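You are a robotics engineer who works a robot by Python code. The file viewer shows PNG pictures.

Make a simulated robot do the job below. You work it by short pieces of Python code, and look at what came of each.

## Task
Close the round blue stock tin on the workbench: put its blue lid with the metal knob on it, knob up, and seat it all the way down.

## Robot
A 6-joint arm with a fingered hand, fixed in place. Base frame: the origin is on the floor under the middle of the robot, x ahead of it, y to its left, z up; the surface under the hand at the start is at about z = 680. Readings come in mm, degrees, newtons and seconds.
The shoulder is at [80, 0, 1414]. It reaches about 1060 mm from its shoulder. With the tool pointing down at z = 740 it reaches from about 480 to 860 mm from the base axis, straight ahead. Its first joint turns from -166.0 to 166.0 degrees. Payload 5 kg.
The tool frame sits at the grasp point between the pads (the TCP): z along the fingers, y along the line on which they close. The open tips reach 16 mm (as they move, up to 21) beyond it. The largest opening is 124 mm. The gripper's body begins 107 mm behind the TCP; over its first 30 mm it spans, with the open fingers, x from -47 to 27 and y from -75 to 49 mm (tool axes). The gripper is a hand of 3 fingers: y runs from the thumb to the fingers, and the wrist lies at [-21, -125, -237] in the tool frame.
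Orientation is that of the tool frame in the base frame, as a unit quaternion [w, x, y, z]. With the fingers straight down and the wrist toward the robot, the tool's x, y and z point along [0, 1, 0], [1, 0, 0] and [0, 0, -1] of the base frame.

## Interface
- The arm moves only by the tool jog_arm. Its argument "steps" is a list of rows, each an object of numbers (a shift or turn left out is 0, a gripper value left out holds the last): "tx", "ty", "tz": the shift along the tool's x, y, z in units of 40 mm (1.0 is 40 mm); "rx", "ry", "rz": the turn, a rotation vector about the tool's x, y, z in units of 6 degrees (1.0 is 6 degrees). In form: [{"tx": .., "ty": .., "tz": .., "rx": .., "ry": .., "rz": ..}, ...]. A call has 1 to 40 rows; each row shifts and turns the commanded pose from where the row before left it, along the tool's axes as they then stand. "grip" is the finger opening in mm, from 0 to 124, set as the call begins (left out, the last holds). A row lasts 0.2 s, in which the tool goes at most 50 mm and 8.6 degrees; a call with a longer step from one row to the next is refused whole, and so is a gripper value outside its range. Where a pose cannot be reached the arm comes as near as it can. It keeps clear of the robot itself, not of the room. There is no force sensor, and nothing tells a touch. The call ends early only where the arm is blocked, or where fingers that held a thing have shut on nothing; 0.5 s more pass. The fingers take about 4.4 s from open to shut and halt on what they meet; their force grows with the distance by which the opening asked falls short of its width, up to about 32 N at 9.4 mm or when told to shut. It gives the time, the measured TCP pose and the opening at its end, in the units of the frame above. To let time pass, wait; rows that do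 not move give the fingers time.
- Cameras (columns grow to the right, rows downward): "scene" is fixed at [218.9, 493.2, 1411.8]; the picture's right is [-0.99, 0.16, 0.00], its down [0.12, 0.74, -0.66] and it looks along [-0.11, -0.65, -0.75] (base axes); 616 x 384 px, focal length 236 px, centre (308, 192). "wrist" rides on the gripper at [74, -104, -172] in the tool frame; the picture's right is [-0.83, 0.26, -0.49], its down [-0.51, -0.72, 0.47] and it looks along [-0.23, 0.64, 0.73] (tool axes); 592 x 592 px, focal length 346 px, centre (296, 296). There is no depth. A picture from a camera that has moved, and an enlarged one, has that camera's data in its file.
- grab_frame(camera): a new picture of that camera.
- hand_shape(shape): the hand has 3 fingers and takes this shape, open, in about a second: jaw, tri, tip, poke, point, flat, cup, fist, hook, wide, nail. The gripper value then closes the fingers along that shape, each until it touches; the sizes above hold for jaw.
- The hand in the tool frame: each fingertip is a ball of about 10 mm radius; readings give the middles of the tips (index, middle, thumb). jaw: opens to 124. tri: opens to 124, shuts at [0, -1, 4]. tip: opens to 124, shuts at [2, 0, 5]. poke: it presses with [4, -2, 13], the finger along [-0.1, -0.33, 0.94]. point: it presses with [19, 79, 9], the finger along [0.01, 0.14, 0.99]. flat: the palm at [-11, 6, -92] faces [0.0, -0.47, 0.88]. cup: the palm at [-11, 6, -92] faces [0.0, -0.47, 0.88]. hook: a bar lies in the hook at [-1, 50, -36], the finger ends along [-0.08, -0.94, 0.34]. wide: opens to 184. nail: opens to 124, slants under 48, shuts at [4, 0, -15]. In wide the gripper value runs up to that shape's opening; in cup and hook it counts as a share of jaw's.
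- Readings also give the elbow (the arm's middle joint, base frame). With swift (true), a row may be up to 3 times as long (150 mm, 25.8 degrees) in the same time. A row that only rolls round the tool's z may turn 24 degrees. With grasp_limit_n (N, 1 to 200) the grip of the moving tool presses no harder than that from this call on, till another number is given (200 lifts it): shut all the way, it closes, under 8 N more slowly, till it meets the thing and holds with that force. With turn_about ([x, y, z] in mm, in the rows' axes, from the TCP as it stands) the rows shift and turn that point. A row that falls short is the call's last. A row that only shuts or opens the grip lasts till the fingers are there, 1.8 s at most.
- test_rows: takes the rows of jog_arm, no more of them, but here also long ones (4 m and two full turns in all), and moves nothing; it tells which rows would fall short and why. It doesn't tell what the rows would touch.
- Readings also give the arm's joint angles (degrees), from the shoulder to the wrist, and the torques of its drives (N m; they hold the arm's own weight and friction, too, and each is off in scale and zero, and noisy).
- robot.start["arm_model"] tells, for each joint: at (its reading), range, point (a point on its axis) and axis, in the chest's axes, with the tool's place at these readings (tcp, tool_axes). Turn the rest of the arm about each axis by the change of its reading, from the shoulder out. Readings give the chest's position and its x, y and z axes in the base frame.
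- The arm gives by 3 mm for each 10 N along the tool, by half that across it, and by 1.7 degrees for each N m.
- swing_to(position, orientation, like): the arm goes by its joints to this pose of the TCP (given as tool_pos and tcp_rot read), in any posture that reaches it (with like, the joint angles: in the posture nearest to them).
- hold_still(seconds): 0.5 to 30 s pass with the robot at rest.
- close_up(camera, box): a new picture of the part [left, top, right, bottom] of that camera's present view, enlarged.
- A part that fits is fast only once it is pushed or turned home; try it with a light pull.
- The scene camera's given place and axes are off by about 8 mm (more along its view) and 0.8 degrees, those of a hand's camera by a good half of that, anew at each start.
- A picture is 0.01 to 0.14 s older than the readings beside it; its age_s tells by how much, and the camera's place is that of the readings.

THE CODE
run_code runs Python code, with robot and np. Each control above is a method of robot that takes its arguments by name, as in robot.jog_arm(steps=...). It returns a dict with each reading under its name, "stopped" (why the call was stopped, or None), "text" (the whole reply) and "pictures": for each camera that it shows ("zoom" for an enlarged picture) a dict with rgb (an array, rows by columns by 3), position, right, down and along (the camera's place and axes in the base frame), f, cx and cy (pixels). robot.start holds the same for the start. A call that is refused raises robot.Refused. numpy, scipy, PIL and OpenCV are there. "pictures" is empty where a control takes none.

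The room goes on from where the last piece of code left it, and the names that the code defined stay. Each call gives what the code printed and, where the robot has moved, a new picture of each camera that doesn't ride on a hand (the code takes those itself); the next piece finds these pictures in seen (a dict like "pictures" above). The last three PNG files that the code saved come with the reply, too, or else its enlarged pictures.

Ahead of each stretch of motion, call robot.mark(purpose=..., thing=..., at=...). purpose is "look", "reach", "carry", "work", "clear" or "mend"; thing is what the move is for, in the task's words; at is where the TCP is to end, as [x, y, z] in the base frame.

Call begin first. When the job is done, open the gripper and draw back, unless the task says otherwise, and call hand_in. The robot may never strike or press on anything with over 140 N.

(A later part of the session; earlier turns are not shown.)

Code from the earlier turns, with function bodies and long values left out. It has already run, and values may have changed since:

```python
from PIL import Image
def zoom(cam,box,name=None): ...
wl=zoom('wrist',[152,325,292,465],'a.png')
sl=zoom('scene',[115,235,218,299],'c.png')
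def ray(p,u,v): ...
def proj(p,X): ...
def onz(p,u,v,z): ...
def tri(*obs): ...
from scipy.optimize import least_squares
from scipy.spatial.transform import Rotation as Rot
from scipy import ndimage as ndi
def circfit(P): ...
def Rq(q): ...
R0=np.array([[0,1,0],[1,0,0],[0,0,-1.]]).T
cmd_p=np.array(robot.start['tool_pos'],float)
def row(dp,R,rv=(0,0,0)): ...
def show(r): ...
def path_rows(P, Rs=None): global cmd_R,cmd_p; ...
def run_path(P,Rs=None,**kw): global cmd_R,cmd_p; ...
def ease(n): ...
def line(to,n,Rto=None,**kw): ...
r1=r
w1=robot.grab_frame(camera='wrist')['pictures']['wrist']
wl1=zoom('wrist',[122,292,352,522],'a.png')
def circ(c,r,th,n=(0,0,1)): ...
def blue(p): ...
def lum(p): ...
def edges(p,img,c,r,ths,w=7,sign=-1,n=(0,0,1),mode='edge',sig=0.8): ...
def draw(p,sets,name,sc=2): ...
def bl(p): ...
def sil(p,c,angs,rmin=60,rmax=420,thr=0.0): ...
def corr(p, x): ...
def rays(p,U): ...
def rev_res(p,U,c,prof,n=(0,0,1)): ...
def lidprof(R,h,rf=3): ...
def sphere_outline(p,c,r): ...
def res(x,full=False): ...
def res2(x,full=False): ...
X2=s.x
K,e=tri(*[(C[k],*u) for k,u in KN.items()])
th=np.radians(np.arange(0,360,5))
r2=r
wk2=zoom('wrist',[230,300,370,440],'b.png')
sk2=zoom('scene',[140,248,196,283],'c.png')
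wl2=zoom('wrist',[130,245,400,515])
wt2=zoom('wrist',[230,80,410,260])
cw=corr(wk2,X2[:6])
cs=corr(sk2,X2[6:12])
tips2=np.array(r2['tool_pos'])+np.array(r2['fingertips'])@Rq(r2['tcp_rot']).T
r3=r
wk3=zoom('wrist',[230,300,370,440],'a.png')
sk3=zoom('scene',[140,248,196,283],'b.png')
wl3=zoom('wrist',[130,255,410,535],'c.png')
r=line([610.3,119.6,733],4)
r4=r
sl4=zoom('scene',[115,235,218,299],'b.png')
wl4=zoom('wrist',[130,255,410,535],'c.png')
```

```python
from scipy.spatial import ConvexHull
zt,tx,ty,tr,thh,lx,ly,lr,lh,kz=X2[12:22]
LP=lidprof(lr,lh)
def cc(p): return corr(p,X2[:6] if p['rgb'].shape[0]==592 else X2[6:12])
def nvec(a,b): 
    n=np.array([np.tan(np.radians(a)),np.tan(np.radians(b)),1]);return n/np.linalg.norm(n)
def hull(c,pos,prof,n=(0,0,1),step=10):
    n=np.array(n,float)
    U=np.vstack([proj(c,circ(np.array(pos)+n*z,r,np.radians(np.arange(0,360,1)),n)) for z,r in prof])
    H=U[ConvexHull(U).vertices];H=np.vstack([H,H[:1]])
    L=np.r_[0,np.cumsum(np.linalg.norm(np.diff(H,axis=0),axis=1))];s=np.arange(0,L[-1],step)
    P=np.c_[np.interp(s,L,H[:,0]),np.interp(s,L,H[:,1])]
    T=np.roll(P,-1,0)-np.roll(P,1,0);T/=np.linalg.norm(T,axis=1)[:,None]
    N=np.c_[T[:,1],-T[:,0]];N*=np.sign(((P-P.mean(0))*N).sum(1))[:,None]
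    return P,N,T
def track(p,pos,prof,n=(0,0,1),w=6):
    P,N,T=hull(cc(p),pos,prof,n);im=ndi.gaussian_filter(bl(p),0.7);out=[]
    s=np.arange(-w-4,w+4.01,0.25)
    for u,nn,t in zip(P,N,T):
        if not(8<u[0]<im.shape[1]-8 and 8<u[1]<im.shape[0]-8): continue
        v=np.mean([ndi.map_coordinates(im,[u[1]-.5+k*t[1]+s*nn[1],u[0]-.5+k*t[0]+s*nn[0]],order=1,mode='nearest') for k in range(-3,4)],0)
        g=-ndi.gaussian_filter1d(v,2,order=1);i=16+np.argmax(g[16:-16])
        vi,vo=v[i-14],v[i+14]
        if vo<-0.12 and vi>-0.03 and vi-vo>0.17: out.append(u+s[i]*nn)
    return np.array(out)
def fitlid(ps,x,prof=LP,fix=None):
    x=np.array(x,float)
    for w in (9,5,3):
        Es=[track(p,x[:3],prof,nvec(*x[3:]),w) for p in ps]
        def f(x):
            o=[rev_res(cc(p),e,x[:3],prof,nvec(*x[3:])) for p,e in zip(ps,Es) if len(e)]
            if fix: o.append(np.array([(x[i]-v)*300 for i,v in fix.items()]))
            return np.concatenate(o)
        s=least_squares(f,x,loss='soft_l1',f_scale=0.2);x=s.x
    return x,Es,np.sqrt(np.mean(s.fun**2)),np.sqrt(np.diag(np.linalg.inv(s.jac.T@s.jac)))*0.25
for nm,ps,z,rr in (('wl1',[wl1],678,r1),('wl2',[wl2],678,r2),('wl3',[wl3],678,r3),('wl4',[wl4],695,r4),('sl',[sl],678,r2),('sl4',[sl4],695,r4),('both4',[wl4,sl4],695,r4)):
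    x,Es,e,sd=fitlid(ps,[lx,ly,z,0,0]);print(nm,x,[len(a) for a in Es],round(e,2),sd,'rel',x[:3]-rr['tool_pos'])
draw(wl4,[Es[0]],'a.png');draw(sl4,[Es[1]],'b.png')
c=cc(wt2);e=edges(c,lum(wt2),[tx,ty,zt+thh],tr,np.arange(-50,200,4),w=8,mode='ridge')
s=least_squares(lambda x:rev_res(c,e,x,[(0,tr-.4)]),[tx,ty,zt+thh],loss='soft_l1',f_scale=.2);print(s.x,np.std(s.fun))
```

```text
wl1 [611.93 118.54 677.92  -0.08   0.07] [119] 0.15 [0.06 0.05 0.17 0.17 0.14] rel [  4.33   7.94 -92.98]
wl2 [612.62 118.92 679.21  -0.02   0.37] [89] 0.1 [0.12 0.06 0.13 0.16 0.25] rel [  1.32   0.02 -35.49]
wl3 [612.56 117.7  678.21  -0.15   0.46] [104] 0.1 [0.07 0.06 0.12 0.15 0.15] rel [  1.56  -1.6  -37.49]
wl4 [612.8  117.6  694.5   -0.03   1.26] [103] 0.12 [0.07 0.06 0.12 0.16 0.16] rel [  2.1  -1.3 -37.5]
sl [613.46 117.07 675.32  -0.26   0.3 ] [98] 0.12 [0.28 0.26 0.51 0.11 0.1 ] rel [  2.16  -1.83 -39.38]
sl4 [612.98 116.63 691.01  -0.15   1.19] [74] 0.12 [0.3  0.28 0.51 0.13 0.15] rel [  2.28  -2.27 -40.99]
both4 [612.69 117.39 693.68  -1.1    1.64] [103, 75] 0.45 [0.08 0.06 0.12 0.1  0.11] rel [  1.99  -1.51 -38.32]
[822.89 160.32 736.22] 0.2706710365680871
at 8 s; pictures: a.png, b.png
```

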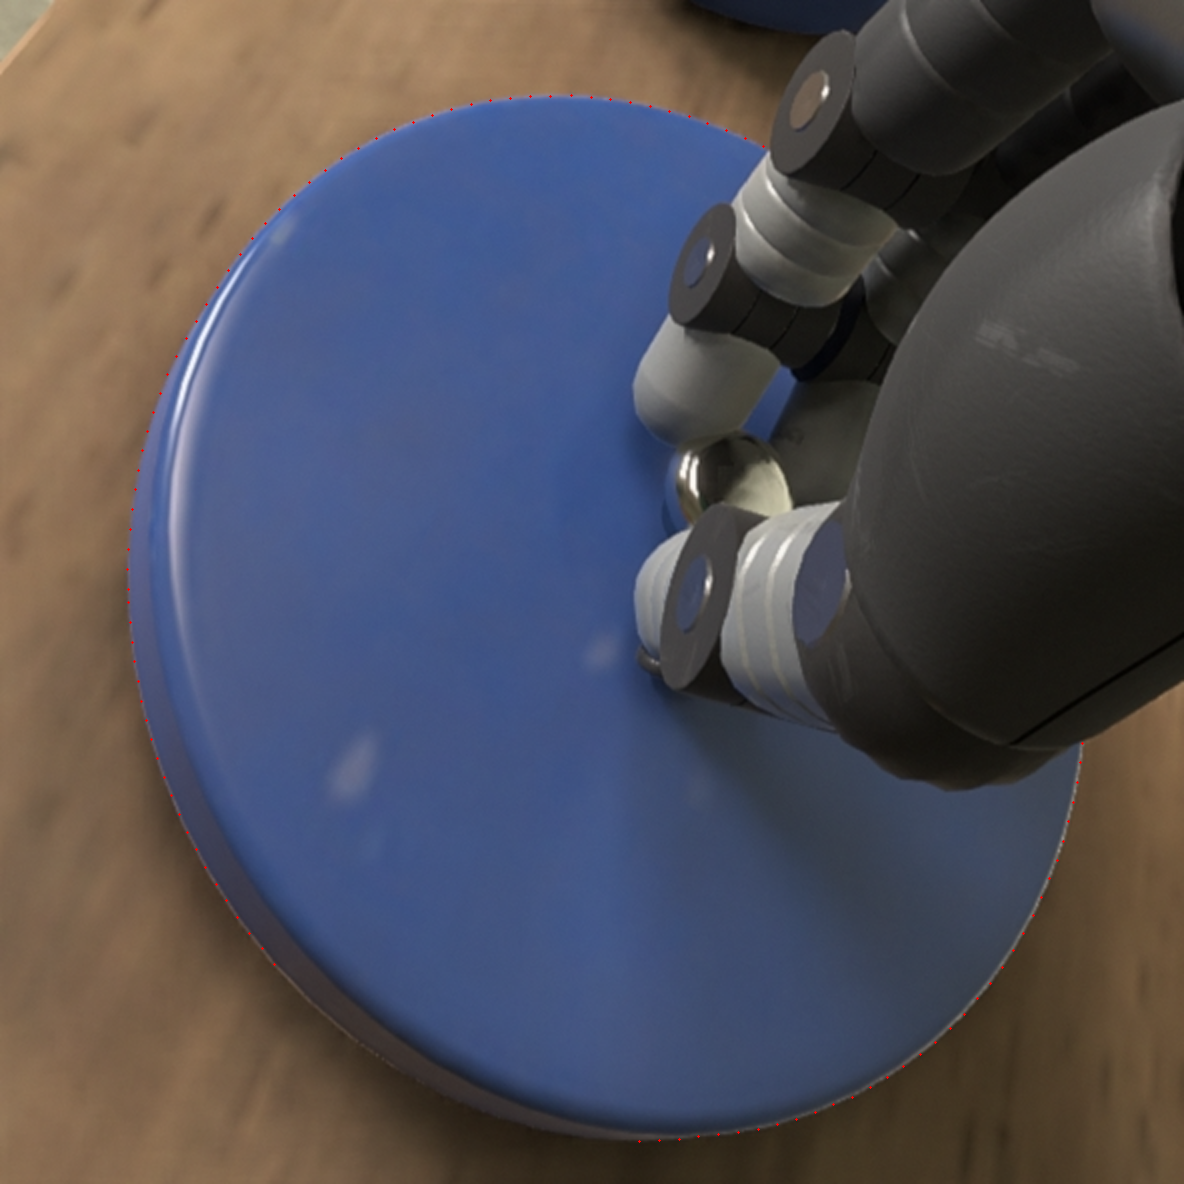

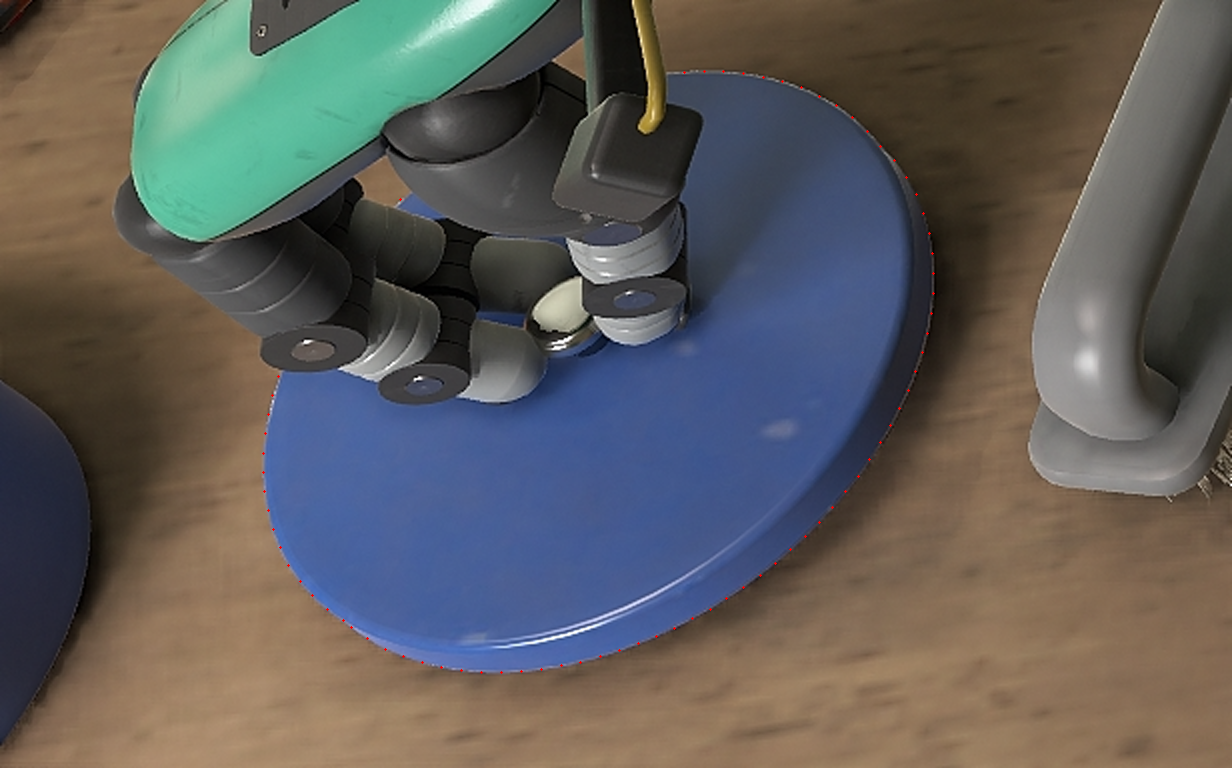

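```python
A=cmd_p.copy();B=np.array([818.8,161.0,785.])
ctrl=np.array([A,A+[0,0,75],A+[25,5,95],B+[-30,-6,30],B+[0,0,20],B])
from math import comb
def bez(t): n=len(ctrl)-1; return sum(comb(n,i)*t**i*(1-t)**(n-i)*ctrl[i] for i in range(n+1))
dense=np.array([bez(t) for t in np.linspace(0,1,400)]);L=np.r_[0,np.cumsum(np.linalg.norm(np.diff(dense,axis=0),axis=1))]
ss=ease(14);P=[np.array([np.interp(a*L[-1],L,dense[:,i]) for i in range(3)]) for a in ss]
Rs=[Rot.from_rotvec([np.radians(0.9)*a,0,0]).as_matrix()@R0 for a in ss]
ok=True
for p in dense:
    gap=np.hypot(p[0]+2-tx,p[1]-1-ty)-lr-tr; cl=p[2]-38.5-(zt+thh)
    if gap<15 and cl<9: ok=False
print(np.array(P),ok)
t=robot.test_rows(steps=path_rows(P,Rs)[0])['text'];print(t)
if ok and 'every row' in t:
    r=run_path(P,Rs);show(r);r5=r
    wl5=zoom('wrist',[130,255,410,535],'a.png')
    sl5=zoom('scene',[22,240,137,324],'b.png')
    w5=robot.grab_frame(camera='wrist')['pictures']['wrist'];Image.fromarray(w5['rgb']).save('c.png')
```

```text
[[610.32 119.6  736.39]
 [610.71 119.68 746.38]
 [612.93 120.12 762.31]
 [621.15 121.76 781.87]
 [639.98 125.5  798.5 ]
 [666.32 130.73 808.  ]
 [695.53 136.52 812.15]
 [725.02 142.37 812.87]
 [753.   147.93 811.25]
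 [777.92 152.87 807.85]
 [798.33 156.93 802.9 ]
 [812.62 159.77 796.18]
 [818.4  160.92 788.36]
 [818.8  161.   785.  ]] True
every row is in reach
fingertips at the last pose, as now bent (base frame): [[831.0, 172.0, 780.0], [829.0, 148.0, 779.0], [800.0, 160.0, 780.0]]
t 10.3
stopped stopped in row 9: the held thing left the tool; the commanded pose is now the measured one
tool_pos [725.3, 141.2, 810.9]
tcp_rot [-0.005, 0.707, 0.707, 0.0]
gripper_width 0.0
fingertips [[11.7, 5.7, 4.6], [-11.7, 5.8, 5.8], [0.0, -8.2, 2.1]]
joint angles [-12.8, 17.9, 0.0, 81.2, -8.1, -63.3, 14.2]
joint torques [0.44, 20.87, -0.22, 11.47, -0.23, 1.37, 0.14]
at 10 s; pictures: scene, a.png, b.png, c.png
```

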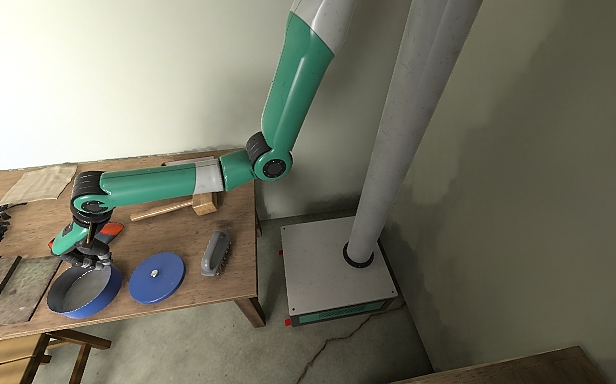

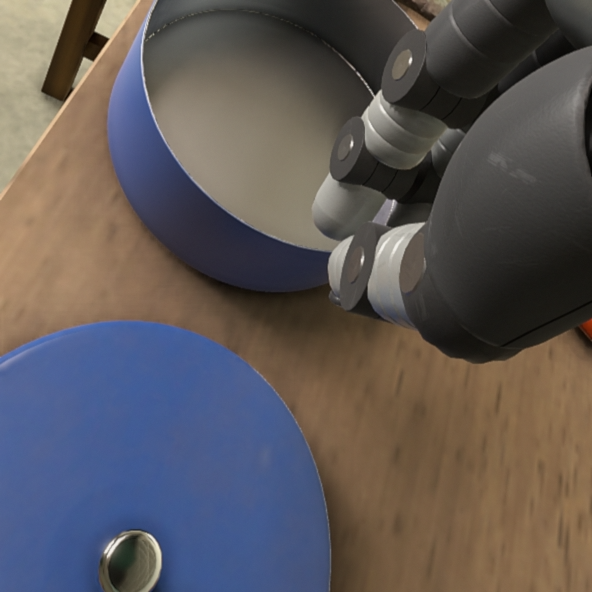

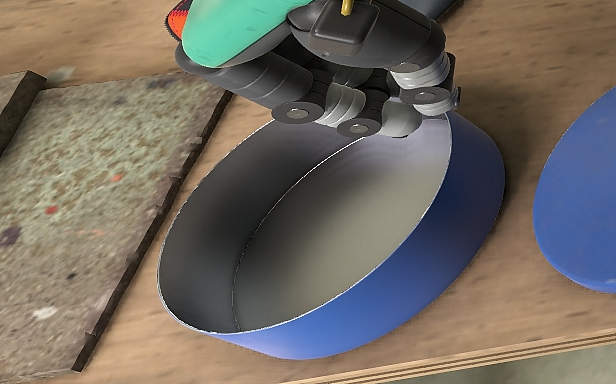

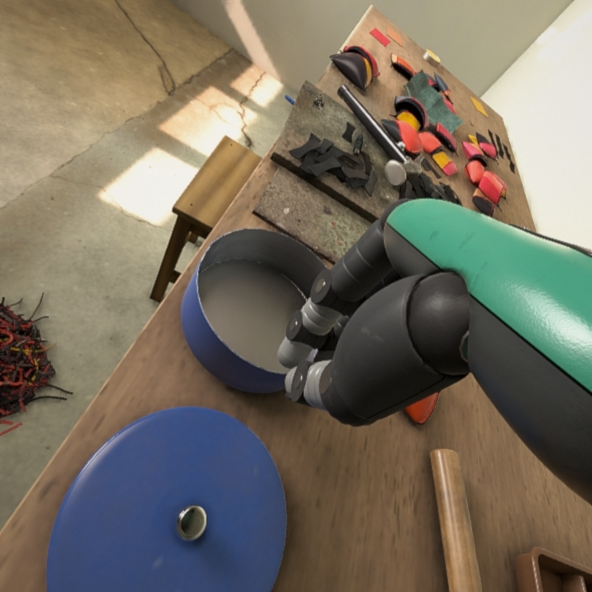

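```python
cmd_p=np.array(r5['tool_pos'],float);cmd_R=Rq(r5['tcp_rot'])
sl6=zoom('scene',[105,245,208,309])
wl6=zoom('wrist',[30,322,300,592])
k6=onz(cc(w5),193,522,711.5);print(k6)
for nm,ps in (('w',[wl6]),('s',[sl6])):
    x,Es,e,sd=fitlid(ps,[k6[0],k6[1],678,0,0]);print(nm,x,[len(a) for a in Es],round(e,2),sd)
    x,Es,e,sd=fitlid(ps,[k6[0],k6[1],678,0,0],fix={2:678,3:0,4:0});print(nm,x,[len(a) for a in Es],round(e,2),sd)
c=cc(sl5);e=edges(c,lum(sl5),[tx,ty,zt+thh],tr,np.arange(-30,180,4),w=8,mode='ridge')
s=least_squares(lambda x:rev_res(c,e,[x[0],x[1],zt+thh],[(0,tr-.4)]),[tx,ty],loss='soft_l1',f_scale=.2);print('tin',s.x,np.std(s.fun))
tips3=np.array(r3['tool_pos'])+np.array(r3['fingertips'])@Rq(r3['tcp_rot']).T
print(tips3)
for p,f in ((wk3,'a.png'),(sk3,'b.png')):
    c=cc(p);draw(p,[sphere_outline(c,t,9.5) for t in tips3]+[proj(c,circ(K-[0,0,dz],r,th)) for dz,r in ((4.5,10.7),(14,7))],f)
print(tri((cc(wk3),266,201),(cc(sk3),214,213)))
wk6=zoom('wrist',[160,492,224,556],'c.png')
```

```text
[639.97 148.   711.5 ]
w [639.95 147.65 678.     0.74   0.31] [109] 0.05 [0.13 0.03 0.51 0.29 0.47]
w [639.82 147.64 678.     0.     0.  ] [108] 0.1 [0.05 0.04 0.   0.   0.  ]
s [636.09 146.21 675.54  -0.32   0.26] [102] 0.12 [0.29 0.24 0.5  0.11 0.11]
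s [634.7  147.38 678.    -0.     0.  ] [102] 0.2 [0.05 0.05 0.   0.   0.  ]
tin [820.83 159.46] 0.20637249947367078
[[622.95 130.74 710.97]
 [621.11 107.24 710.84]
 [591.69 118.75 712.28]]
(array([623.44, 130.67, 709.43]), [np.float64(0.3589699834979342), np.float64(0.3589699834978332)])
at 10 s; pictures: a.png, b.png, c.png
```

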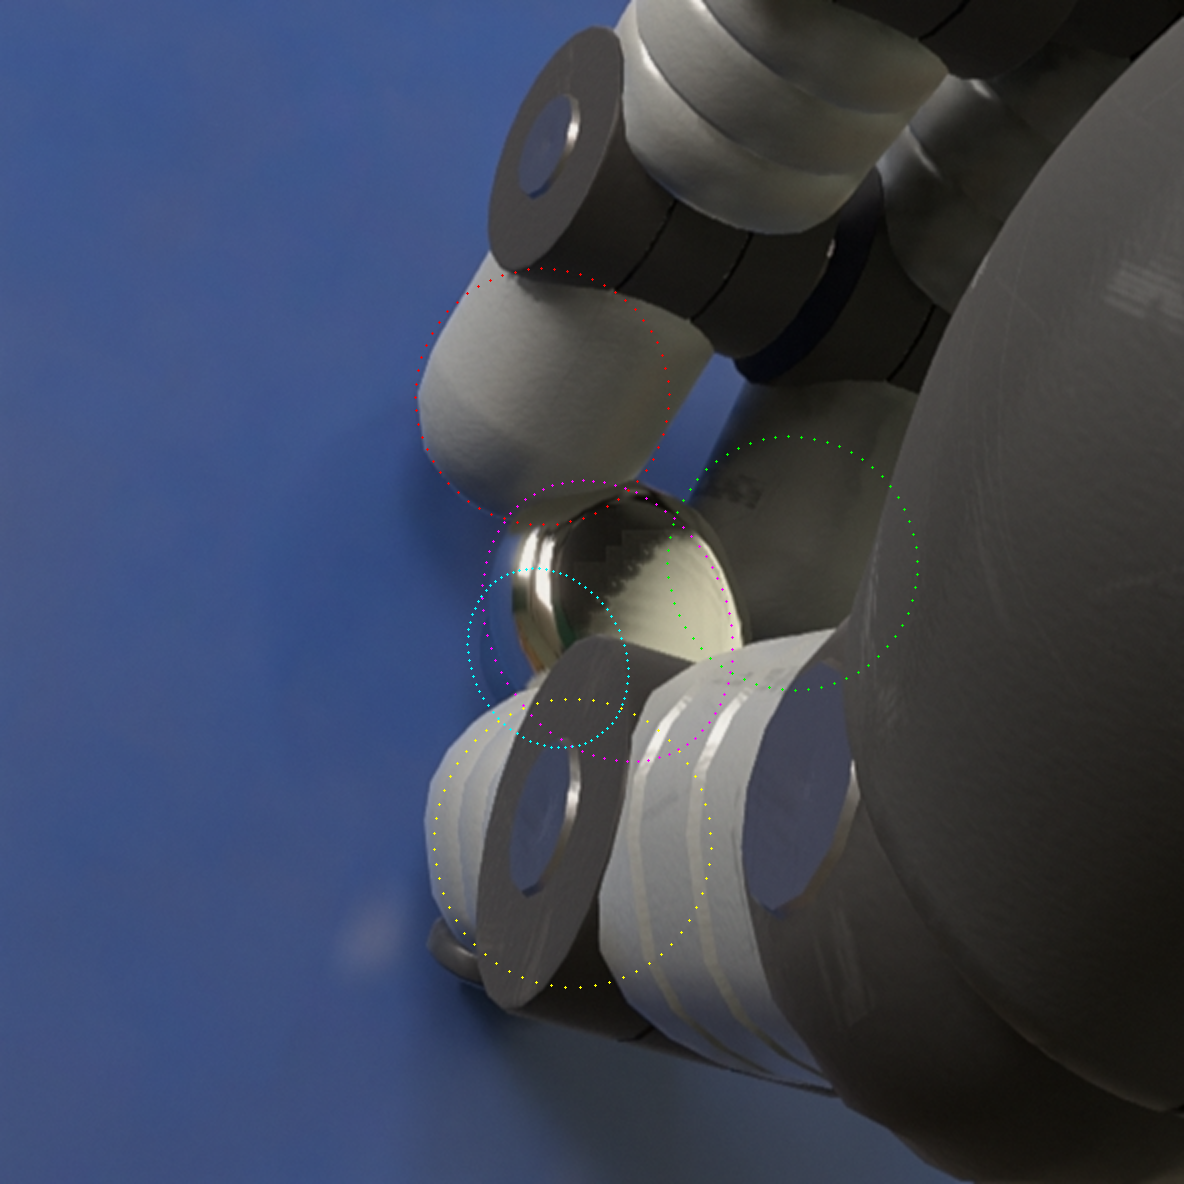

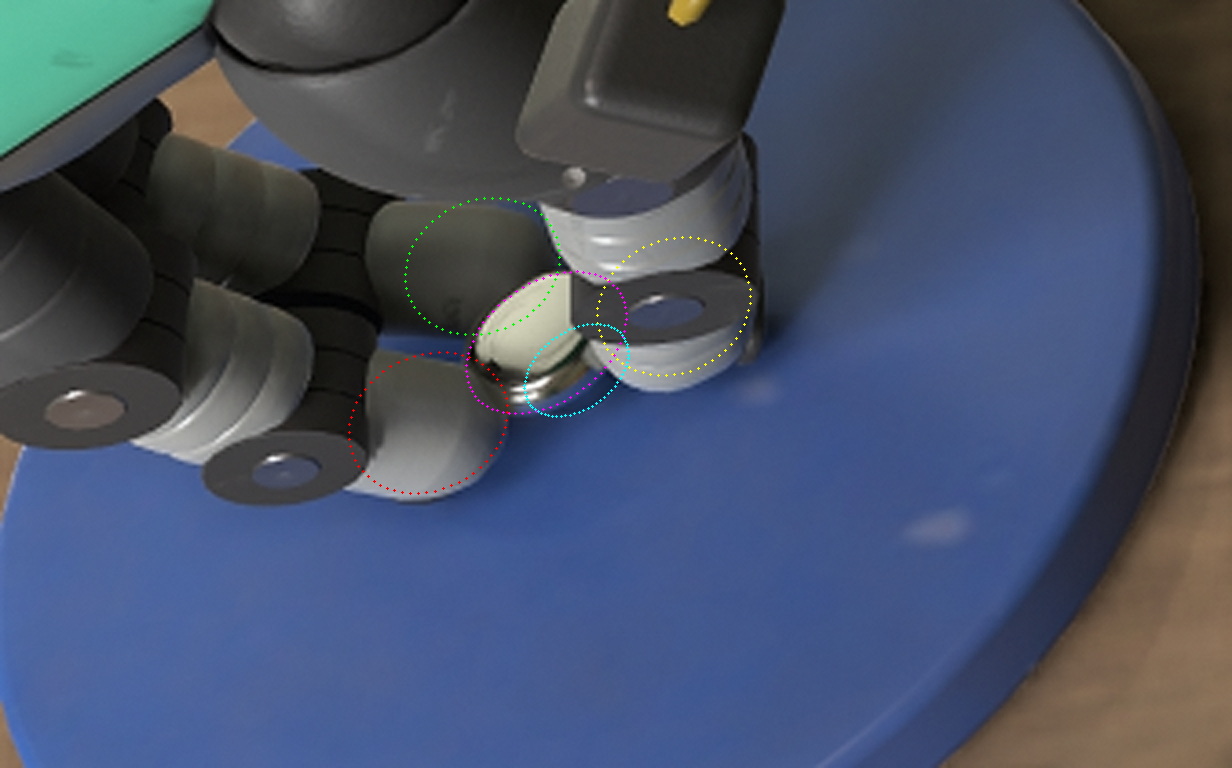

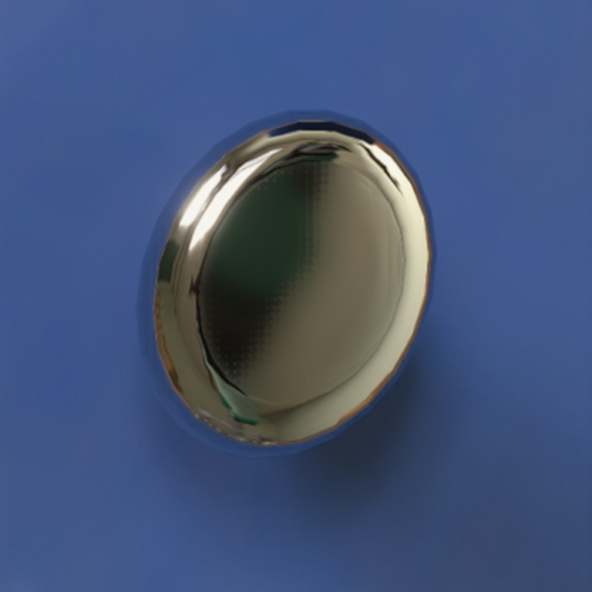

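```python
sh=np.array([-2.2,1.6,3.8])
X3=X2.copy()
X3[3:6]+=np.c_[w1['right'],w1['down'],w1['along']].T@sh
X3[9:12]+=np.c_[sl['right'],sl['down'],sl['along']].T@sh
def cc(p): return corr(p,X3[:6] if p['rgb'].shape[0]==592 else X3[6:12])
zt,tx,ty,tr,thh,lx,ly,lr,lh,kz=X2[12:22]
zt+=sh[2];tx+=sh[0];ty+=sh[1];lx+=sh[0];ly+=sh[1];K3=K+sh
print(X3[:12],zt,tx,ty,K3)
g=robot.grab_frame(camera='wrist');print(g.keys());w7=g['pictures']['wrist']
print(w5['position'],wl6['position'],w7['position'],w7['along'],w1['along'])
print(robot.test_rows(steps=[{}])['text'])
wl7=zoom('wrist',[30,322,300,592]);sl7=zoom('scene',[105,245,208,309]);wt7=zoom('wrist',[170,215,360,405])
for nm,ps in (('w',[wl7]),('s',[sl7])):
    x,Es,e,sd=fitlid(ps,[635,149,zt,0,0],fix={2:zt,3:0,4:0});print(nm,x,[len(a) for a in Es],round(e,2),sd)
    draw(ps[0],[Es[0],hull(cc(ps[0]),x[:3],LP)[0]],nm+'.png')
def fittin(p,ths,fixz=True):
    c=cc(p);x=np.array([tx,ty,zt+thh])
    for w in (20,6):
        e=edges(c,lum(p),x,tr,ths,w=w,mode='ridge')
        s=least_squares(lambda x:np.r_[rev_res(c,e,x,[(0,tr-.4)]),(x[2]-zt-thh)*(300 if fixz else 0)],x,loss='soft_l1',f_scale=.2);x=s.x
    return x,np.std(s.fun),e
print(fittin(wt7,np.arange(-10,190,4))[:2],fittin(wt7,np.arange(-10,190,4),False)[:2])
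```

```text
[  0.44  -0.69   0.05  -1.3   -0.92  -8.04  -0.38  -0.11  -0.15   7.63   1.63 -15.73] 681.7690669825439 818.3526176718605 160.9251197459074 [609.25 120.3  715.31]
dict_keys(['stopped', 'text', 'taken', 'pictures'])
[622.4 213.1 983.8] [622.4 213.1 983.8] [622.4 213.1 983.8] [ 0.64 -0.23 -0.74] [ 0.64 -0.23 -0.73]
every row is in reach
fingertips at the last pose, as now bent (base frame): [[731.0, 153.0, 808.0], [730.0, 129.0, 807.0], [717.0, 141.0, 809.0]]
w [637.66 149.21 681.77   0.     0.  ] [108] 0.1 [0.05 0.04 0.   0.   0.  ]
s [632.51 148.97 681.77  -0.     0.  ] [102] 0.2 [0.05 0.05 0.   0.   0.  ]
(array([823.95, 161.26, 740.43]), np.float64(0.11906682927541427)) (array([823.87, 161.24, 740.53]), np.float64(0.11885520313958368))
at 10 s; pictures: scene, w.png, s.png
```

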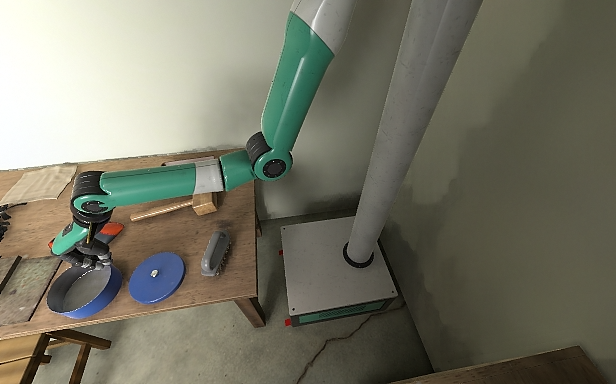

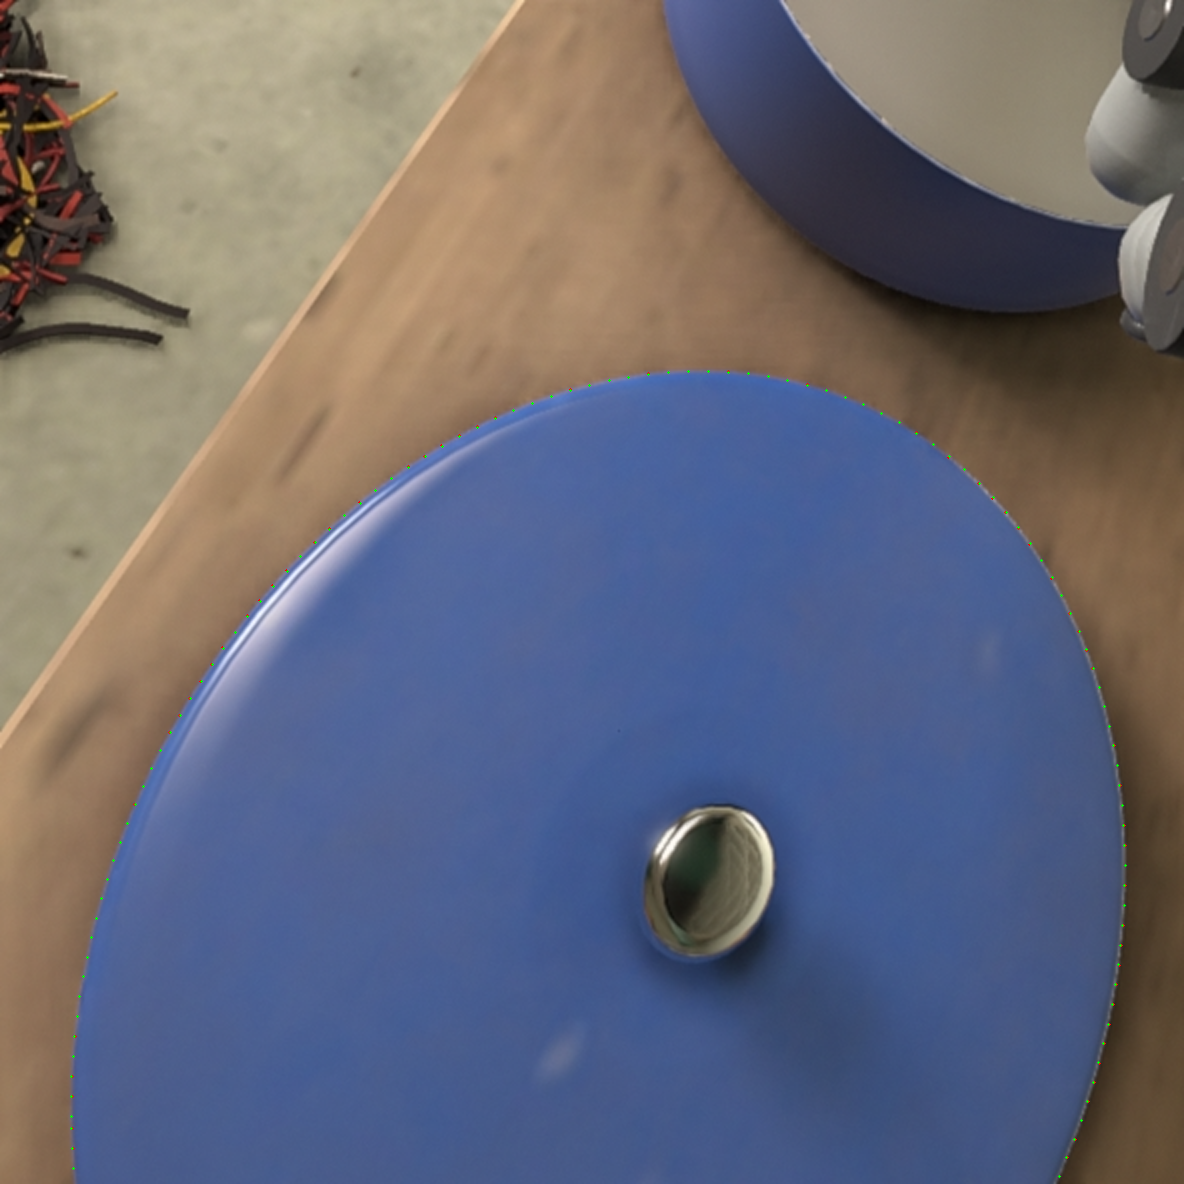

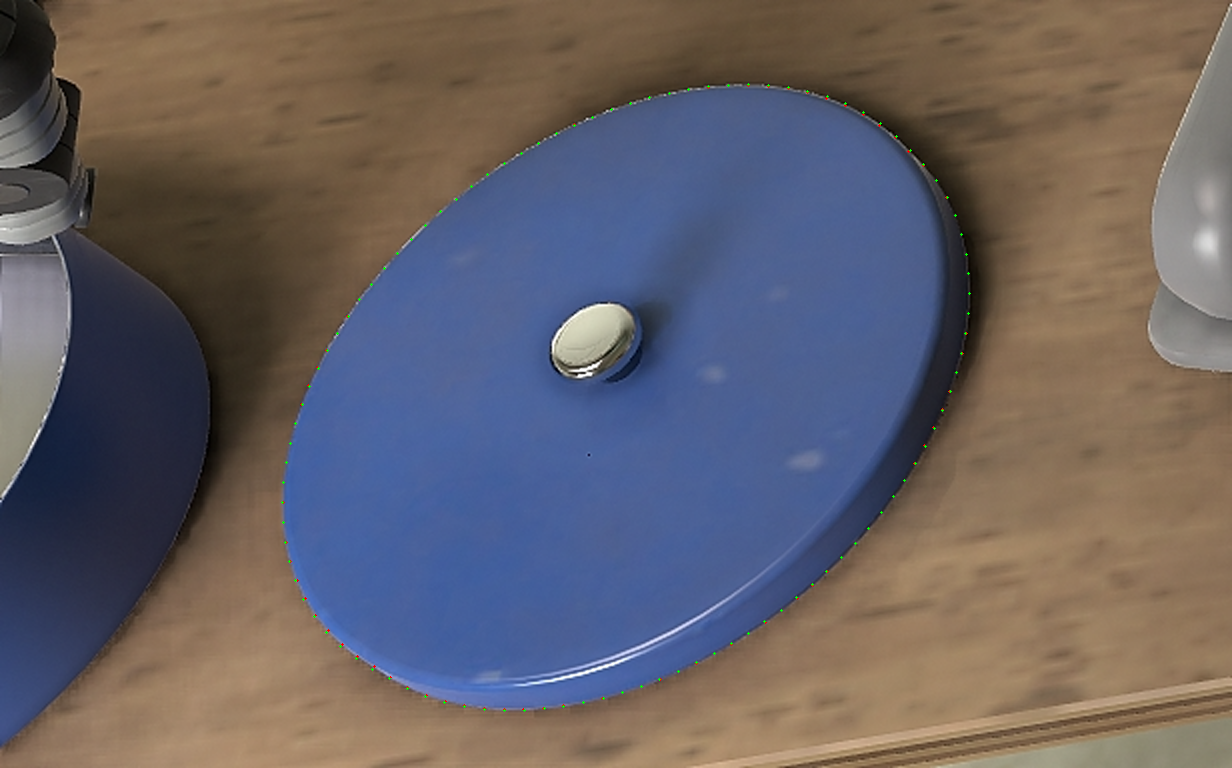

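```python
def curve(ctrl,n,Rto=None,**kw):
    ctrl=np.array(ctrl,float);m=len(ctrl)-1
    dense=np.array([sum(comb(m,i)*t**i*(1-t)**(m-i)*ctrl[i] for i in range(m+1)) for t in np.linspace(0,1,400)])
    L=np.r_[0,np.cumsum(np.linalg.norm(np.diff(dense,axis=0),axis=1))];ss=ease(n)
    P=[np.array([np.interp(a*L[-1],L,dense[:,i]) for i in range(3)]) for a in ss]
    rv=Rot.from_matrix(cmd_R.T@(cmd_R if Rto is None else Rto)).as_rotvec()
    return P,[cmd_R@Rot.from_rotvec(rv*a).as_matrix() for a in ss],dense
cmd_p=np.array([725.1,141.2,811.6])
robot.mark(purpose='mend',thing='metal knob of the dropped blue lid',at=[630,149,715])
B=np.array([630.2,149.6,723.])
P,Rs,_=curve([cmd_p,[650,148,800],B+[0,0,45],B],9,R0)
r=run_path(P,Rs,grip=38);show(r);r8=r
wk8=zoom('wrist',[230,300,370,440],'a.png')
sk8=zoom('scene',[130,258,186,293],'b.png')
wl8=zoom('wrist',[130,255,410,535],'c.png')
x,Es,e,sd=fitlid([wl8],[632,149,zt,0,0],fix={3:0,4:0});print(x,e,'rel',x[:3]-r['tool_pos'])
```

```text
t 12.6
stopped None
tool_pos [629.6, 149.1, 723.2]
tcp_rot [0.001, 0.707, 0.707, -0.001]
gripper_width 38.5
fingertips [[12.3, 27.7, 5.7], [-12.4, 28.0, 4.8], [0.4, -30.0, 4.1]]
joint angles [-16.8, 5.2, 0.0, 84.4, -12.3, -54.6, 20.7]
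joint torques [0.13, 16.6, -0.55, 10.88, -0.23, 1.35, 0.14]
[632.55 149.09 681.89  -0.     0.  ] 0.11291265005834143 rel [  2.95  -0.01 -41.31]
at 13 s; pictures: scene, a.png, b.png, c.png
```

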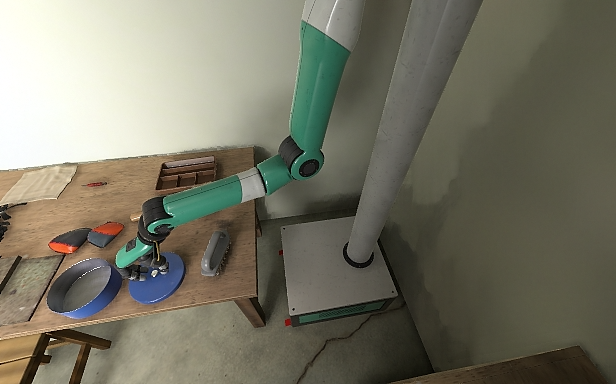

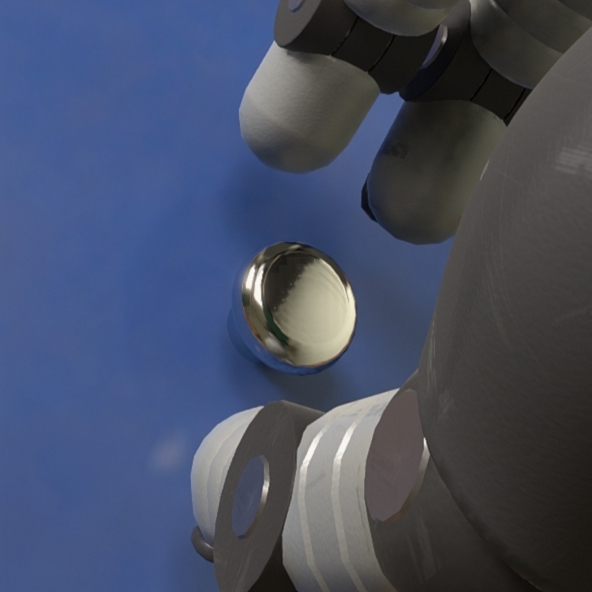

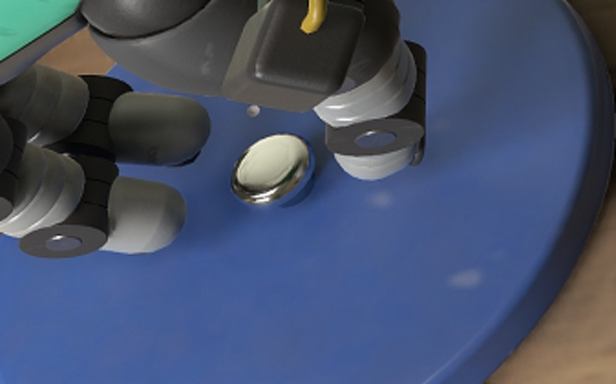

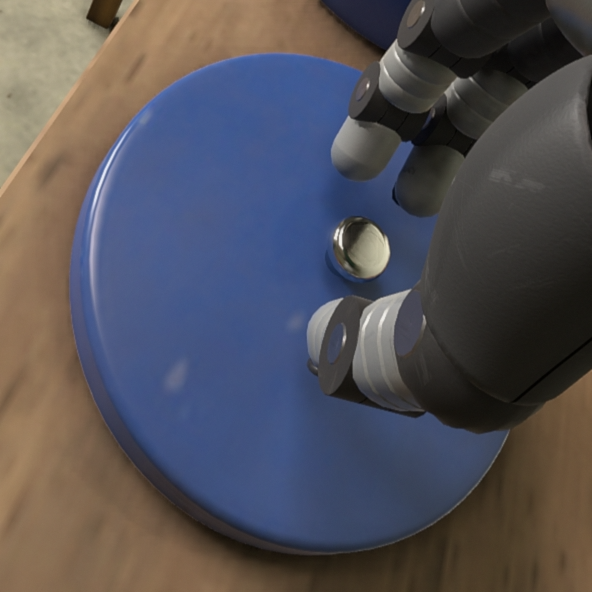

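```python
def intool(p,r,x):
    R=Rq(r['tcp_rot']);return R.T@(x[:3]-np.array(r['tool_pos'])),np.degrees(-(R.T@nvec(*x[3:]))[:2]*-1)
for nm,p,rr,x0 in (('2',wl2,r2,[lx,ly,zt]),('3',wl3,r3,[lx,ly,zt]),('4',wl4,r4,[lx,ly,zt+16]),('8',wl8,r8,[632,149,zt])):
    x,Es,e,sd=fitlid([p],list(x0)+[0,0]);R=Rq(rr['tcp_rot'])
    print(nm,x,intool(p,rr,x),'cam',R.T@(p['position']-rr['tool_pos']),'knob',R.T@(x[:3]+29*nvec(*x[3:])-rr['tool_pos']))
```

```text
2 [610.43 120.52 682.99  -0.04   0.39] (array([ 1.62, -0.87, 31.71]), array([ 0.39, -0.04])) cam [  74.5 -103.6 -171.7] knob [ 1.82 -0.9   2.71]
3 [610.37 119.29 682.01  -0.16   0.46] (array([-0.06, -0.49, 33.69]), array([ 0.55, -0.4 ])) cam [  73.03 -103.22 -170.36] knob [ 0.22 -0.69  4.69]
4 [610.59 119.19 698.3   -0.04   1.27] (array([ 0.34, -0.15, 33.7 ]), array([1.19, 0.04])) cam [  72.87 -102.97 -171.05] knob [ 0.94 -0.13  4.71]
8 [632.68 149.05 681.81  -0.18   0.44] (array([ 0.07,  3.08, 41.39]), array([ 0.28, -0.18])) cam [  73.41 -103.3  -172.21] knob [ 0.21  2.99 12.39]
at 13 s; pictures: none, as the robot has not moved
```

```python
prs=[(wl,robot.start),(wl1,r1),(wl2,r2),(wl3,r3),(wl4,r4),(wl7,r5),(wl8,r8)]
Mc=Rot.from_matrix([Rq(rr['tcp_rot']).T@np.c_[p['right'],p['down'],p['along']] for p,rr in prs]).mean().as_matrix()
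pc=np.mean([Rq(rr['tcp_rot']).T@(p['position']-rr['tool_pos']) for p,rr in prs],0);print(pc,Mc.T)
def handpic(p):
    # the picture in a frame with the TCP at the origin, axes as with the tool straight down
    q=dict(p);q['position']=R0@pc;q['right'],q['down'],q['along']=(R0@Mc).T;return q
def lid_in_hand(p,z0=-34):
    x,Es,e,sd=fitlid([handpic(p)],[1,0,z0,0,0]);return x,x[:3]+29*nvec(x[3]+.15,x[4]-.43)
for nm,p,z in (('2',wl2,-32),('3',wl3,-34),('4',wl4,-34),('8',wl8,-41)): print(nm,*lid_in_hand(p,z))
```

```text
[  73.26 -103.48 -171.43] [[-0.83  0.26 -0.49]
 [-0.51 -0.72  0.47]
 [-0.23  0.64  0.73]]
2 [ -0.87   0.63 -32.09  -0.03   0.3 ] [-0.81  0.57 -3.09]
3 [ -0.79   0.56 -32.78  -0.37   0.52] [-0.9   0.6  -3.78]
4 [ -0.68   0.46 -33.25   0.     1.19] [-0.61  0.84 -4.25]
8 [  3.26  -0.59 -41.79  -0.26   0.35] [  3.2   -0.63 -12.79]
at 13 s; pictures: none, as the robot has not moved
```

```python
robot.mark(purpose='mend',thing='metal knob of the dropped blue lid',at=[631,149,714])
r=line([631.2,149.5,714.0],3); show(r)
r=robot.jog_arm(steps=[{}],grip=0,grasp_limit_n=7); show(r); r9=r
wk9=zoom('wrist',[230,300,370,440],'a.png')
sk9=zoom('scene',[130,258,186,293],'b.png')
wl9=zoom('wrist',[130,255,410,535],'c.png')
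print(*lid_in_hand(wl9))
```

```text
t 13.6
stopped None
tool_pos [632.3, 150.0, 714.3]
tcp_rot [0.0, 0.707, 0.707, 0.0]
gripper_width 38.5
fingertips [[12.3, 27.7, 5.7], [-12.4, 28.0, 4.8], [0.4, -30.0, 4.1]]
joint angles [-16.7, 5.7, 0.0, 82.3, -12.5, -53.0, 21.1]
joint torques [0.05, 16.5, -0.66, 11.01, -0.21, 1.16, 0.09]
t 15.7
stopped None
tool_pos [631.9, 150.1, 714.5]
tcp_rot [0.0, 0.707, 0.707, -0.001]
gripper_width 11.0
fingertips [[12.3, 12.4, 5.2], [-11.8, 16.1, 4.6], [-1.2, -18.2, 4.7]]
joint angles [-16.7, 5.7, 0.0, 82.4, -12.4, -53.1, 21.1]
joint torques [0.68, 16.59, -0.5, 10.69, -0.52, 1.35, 0.14]
[  1.4   -1.37 -32.84  -0.32   0.37] [ 1.32 -1.4  -3.84]
at 16 s; pictures: scene, a.png, b.png, c.png
```

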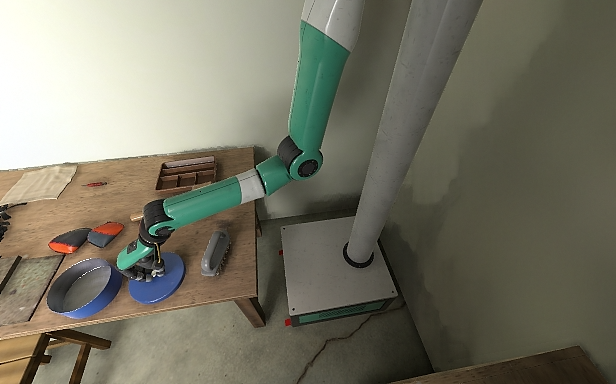

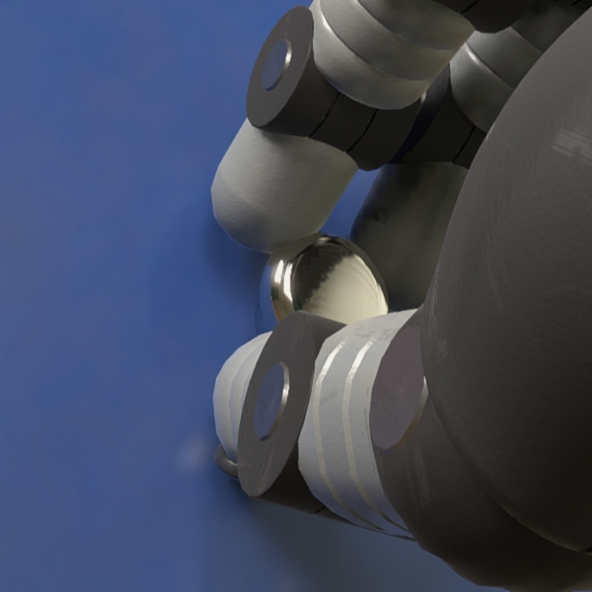

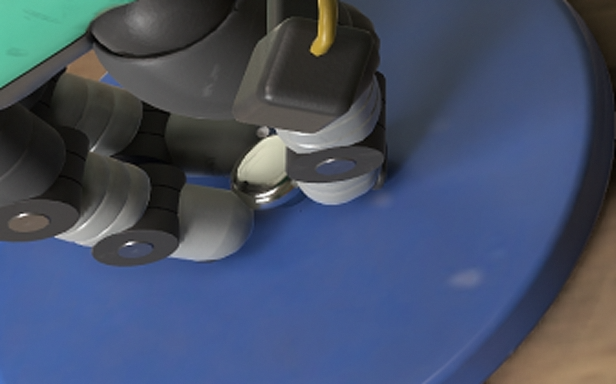

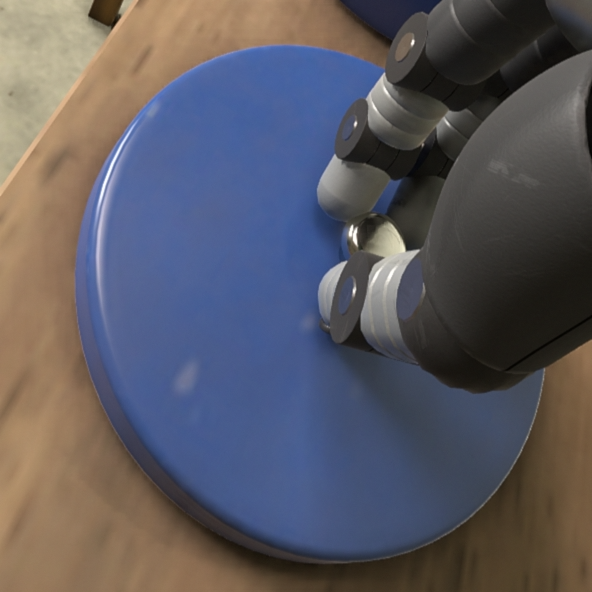

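```python
robot.mark(purpose='mend',thing='blue lid, trying the new grip',at=[631,149,725])
def spot(p,u):
    a=ndi.gaussian_filter(p['rgb'][...,0].astype(float),3)-ndi.gaussian_filter(p['rgb'][...,0].astype(float),14)
    x0,y0=int(u[0])-30,int(u[1])-30;b=a[y0:y0+60,x0:x0+60];b=np.clip(b-0.5*b.max(),0,None);c=ndi.center_of_mass(b);return np.array([x0+c[1],y0+c[0]])
print(spot(wl9,(187,377)))
r=line([631.2,149.5,725.0],3); show(r); r10=r
wk10=zoom('wrist',[230,300,370,440],'a.png')
wl10=zoom('wrist',[130,255,410,535])
print(*lid_in_hand(wl10),spot(wl10,(187,377)))
r=robot.hold_still(seconds=1.5); show(r)
wk11=zoom('wrist',[230,300,370,440],'b.png')
wl11=zoom('wrist',[130,255,410,535],'c.png')
print(*lid_in_hand(wl11),spot(wl11,(187,377)))
```

```text
[185.84 378.25]
t 16.9
stopped None
tool_pos [630.9, 150.2, 725.6]
tcp_rot [0.0, 0.707, 0.707, 0.0]
gripper_width 11.1
fingertips [[12.3, 12.4, 5.2], [-12.7, 16.4, 5.0], [-1.2, -18.2, 4.7]]
joint angles [-16.8, 5.4, 0.0, 84.5, -12.2, -54.7, 20.7]
joint torques [0.06, 16.33, -0.45, 11.78, -0.24, 1.34, 0.15]
[  1.94  -1.04 -32.7   -1.2   -1.26] [ 1.41 -1.9  -3.72] [186.51 374.55]
t 18.4
stopped None
tool_pos [630.9, 150.2, 725.6]
tcp_rot [0.0, 0.707, 0.707, 0.0]
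gripper_width 11.1
fingertips [[12.3, 12.4, 5.2], [-12.7, 16.4, 5.0], [-1.2, -18.2, 4.7]]
joint angles [-16.8, 5.4, 0.0, 84.4, -12.2, -54.7, 20.7]
joint torques [0.02, 16.67, -0.62, 11.82, -0.26, 1.41, 0.1]
[  1.97  -1.05 -32.73  -1.24  -1.24] [ 1.42 -1.9  -3.75] [186.45 374.66]
at 18 s; pictures: scene, a.png, b.png, c.png
```

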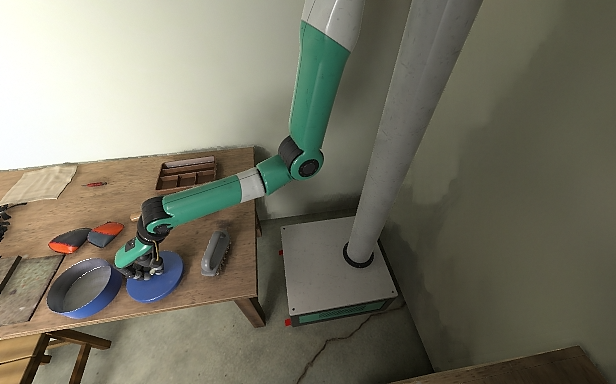

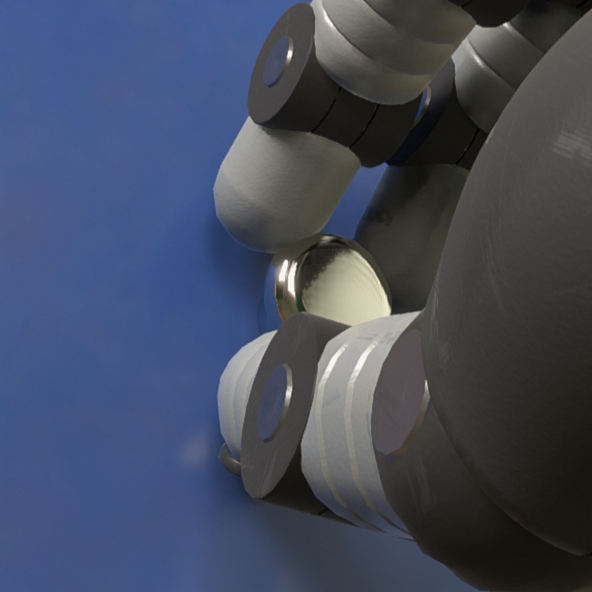

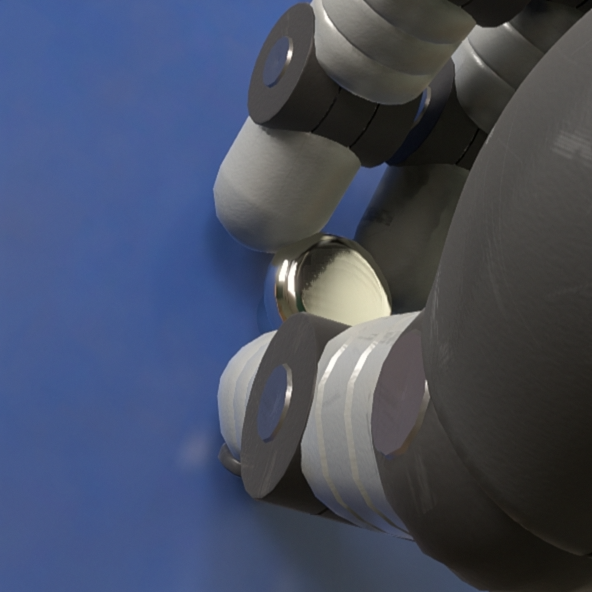

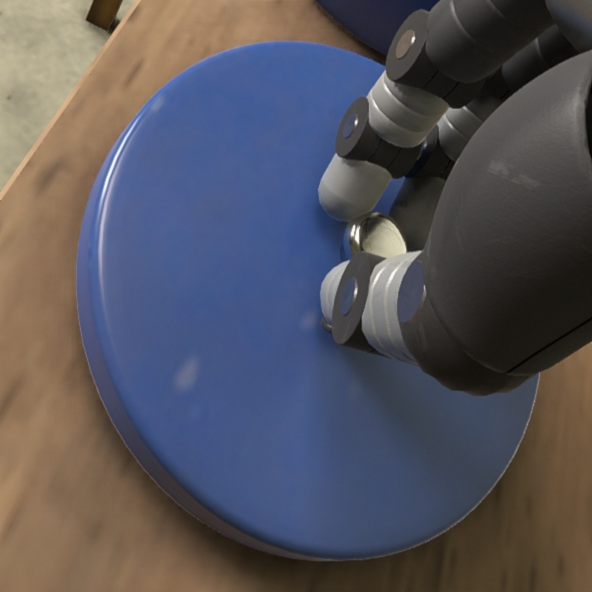

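```python
robot.mark(purpose='carry',thing='blue lid onto the stock tin',at=[817,163,762])
A=cmd_p.copy();B=np.array([817.0,162.3,781.5])
u=(B-A)*[1,1,0];u/=np.linalg.norm(u);H=787.
def bz(c,n=60):
    c=np.array(c,float);m=len(c)-1;return np.array([sum(comb(m,i)*t**i*(1-t)**(m-i)*c[i] for i in range(m+1)) for t in np.linspace(0,1,n)])
Ah=np.r_[A[:2],H]
dense=np.vstack([bz([A,Ah-[0,0,30]]),bz([Ah-[0,0,30],Ah,Ah+35*u])[1:],bz([Ah+35*u,np.r_[B[:2],H]-30*u,B])[1:]])
L=np.r_[0,np.cumsum(np.linalg.norm(np.diff(dense,axis=0),axis=1))]
v=np.array([2.5,5,7,8,8,8,8,8,8,9,10,11,12,13,13,13,13,13,13,12,11,9,7,5,2.5]);ss=np.cumsum(v)/v.sum();print(L[-1],v.sum())
P=[np.array([np.interp(a*L[-1],L,dense[:,i]) for i in range(3)]) for a in ss]
rvl=np.radians([-1.65,1.0,0])
Rs=[Rot.from_rotvec(rvl*min(1,a*3)).as_matrix()@R0 for a in ss]
cl=min(p[2]-33-(zt+thh) for p in dense if np.hypot(p[0]+2-tx,p[1]-1-ty)-lr-tr<8);print('clearance',cl)
t=robot.test_rows(steps=path_rows(P,Rs)[0])['text'];print(t)
if cl>8 and 'every row' in t:
    r=run_path(P,Rs);show(r);r12=r
    wl12=zoom('wrist',[130,255,410,535],'a.png')
    sl12=zoom('scene',[22,245,137,324],'b.png')
    wk12=zoom('wrist',[230,300,370,440],'c.png')
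```

```text
236.26545769503602 229.0
clearance 8.06987748365782
every row is in reach
fingertips at the last pose, as now bent (base frame): [[830.0, 175.0, 777.0], [833.0, 150.0, 778.0], [799.0, 163.0, 779.0]]
t 23.8
stopped None
tool_pos [815.9, 162.3, 782.0]
tcp_rot [0.004, 0.707, 0.707, -0.013]
gripper_width 10.5
fingertips [[12.3, 12.4, 5.2], [-12.9, 15.0, 5.2], [-1.2, -18.2, 4.7]]
joint angles [-13.4, 34.9, 0.0, 49.7, -11.7, -49.9, 17.7]
joint torques [-0.44, 28.74, -0.41, 11.65, -0.27, 1.35, 0.18]
at 24 s; pictures: scene, a.png, b.png, c.png
```

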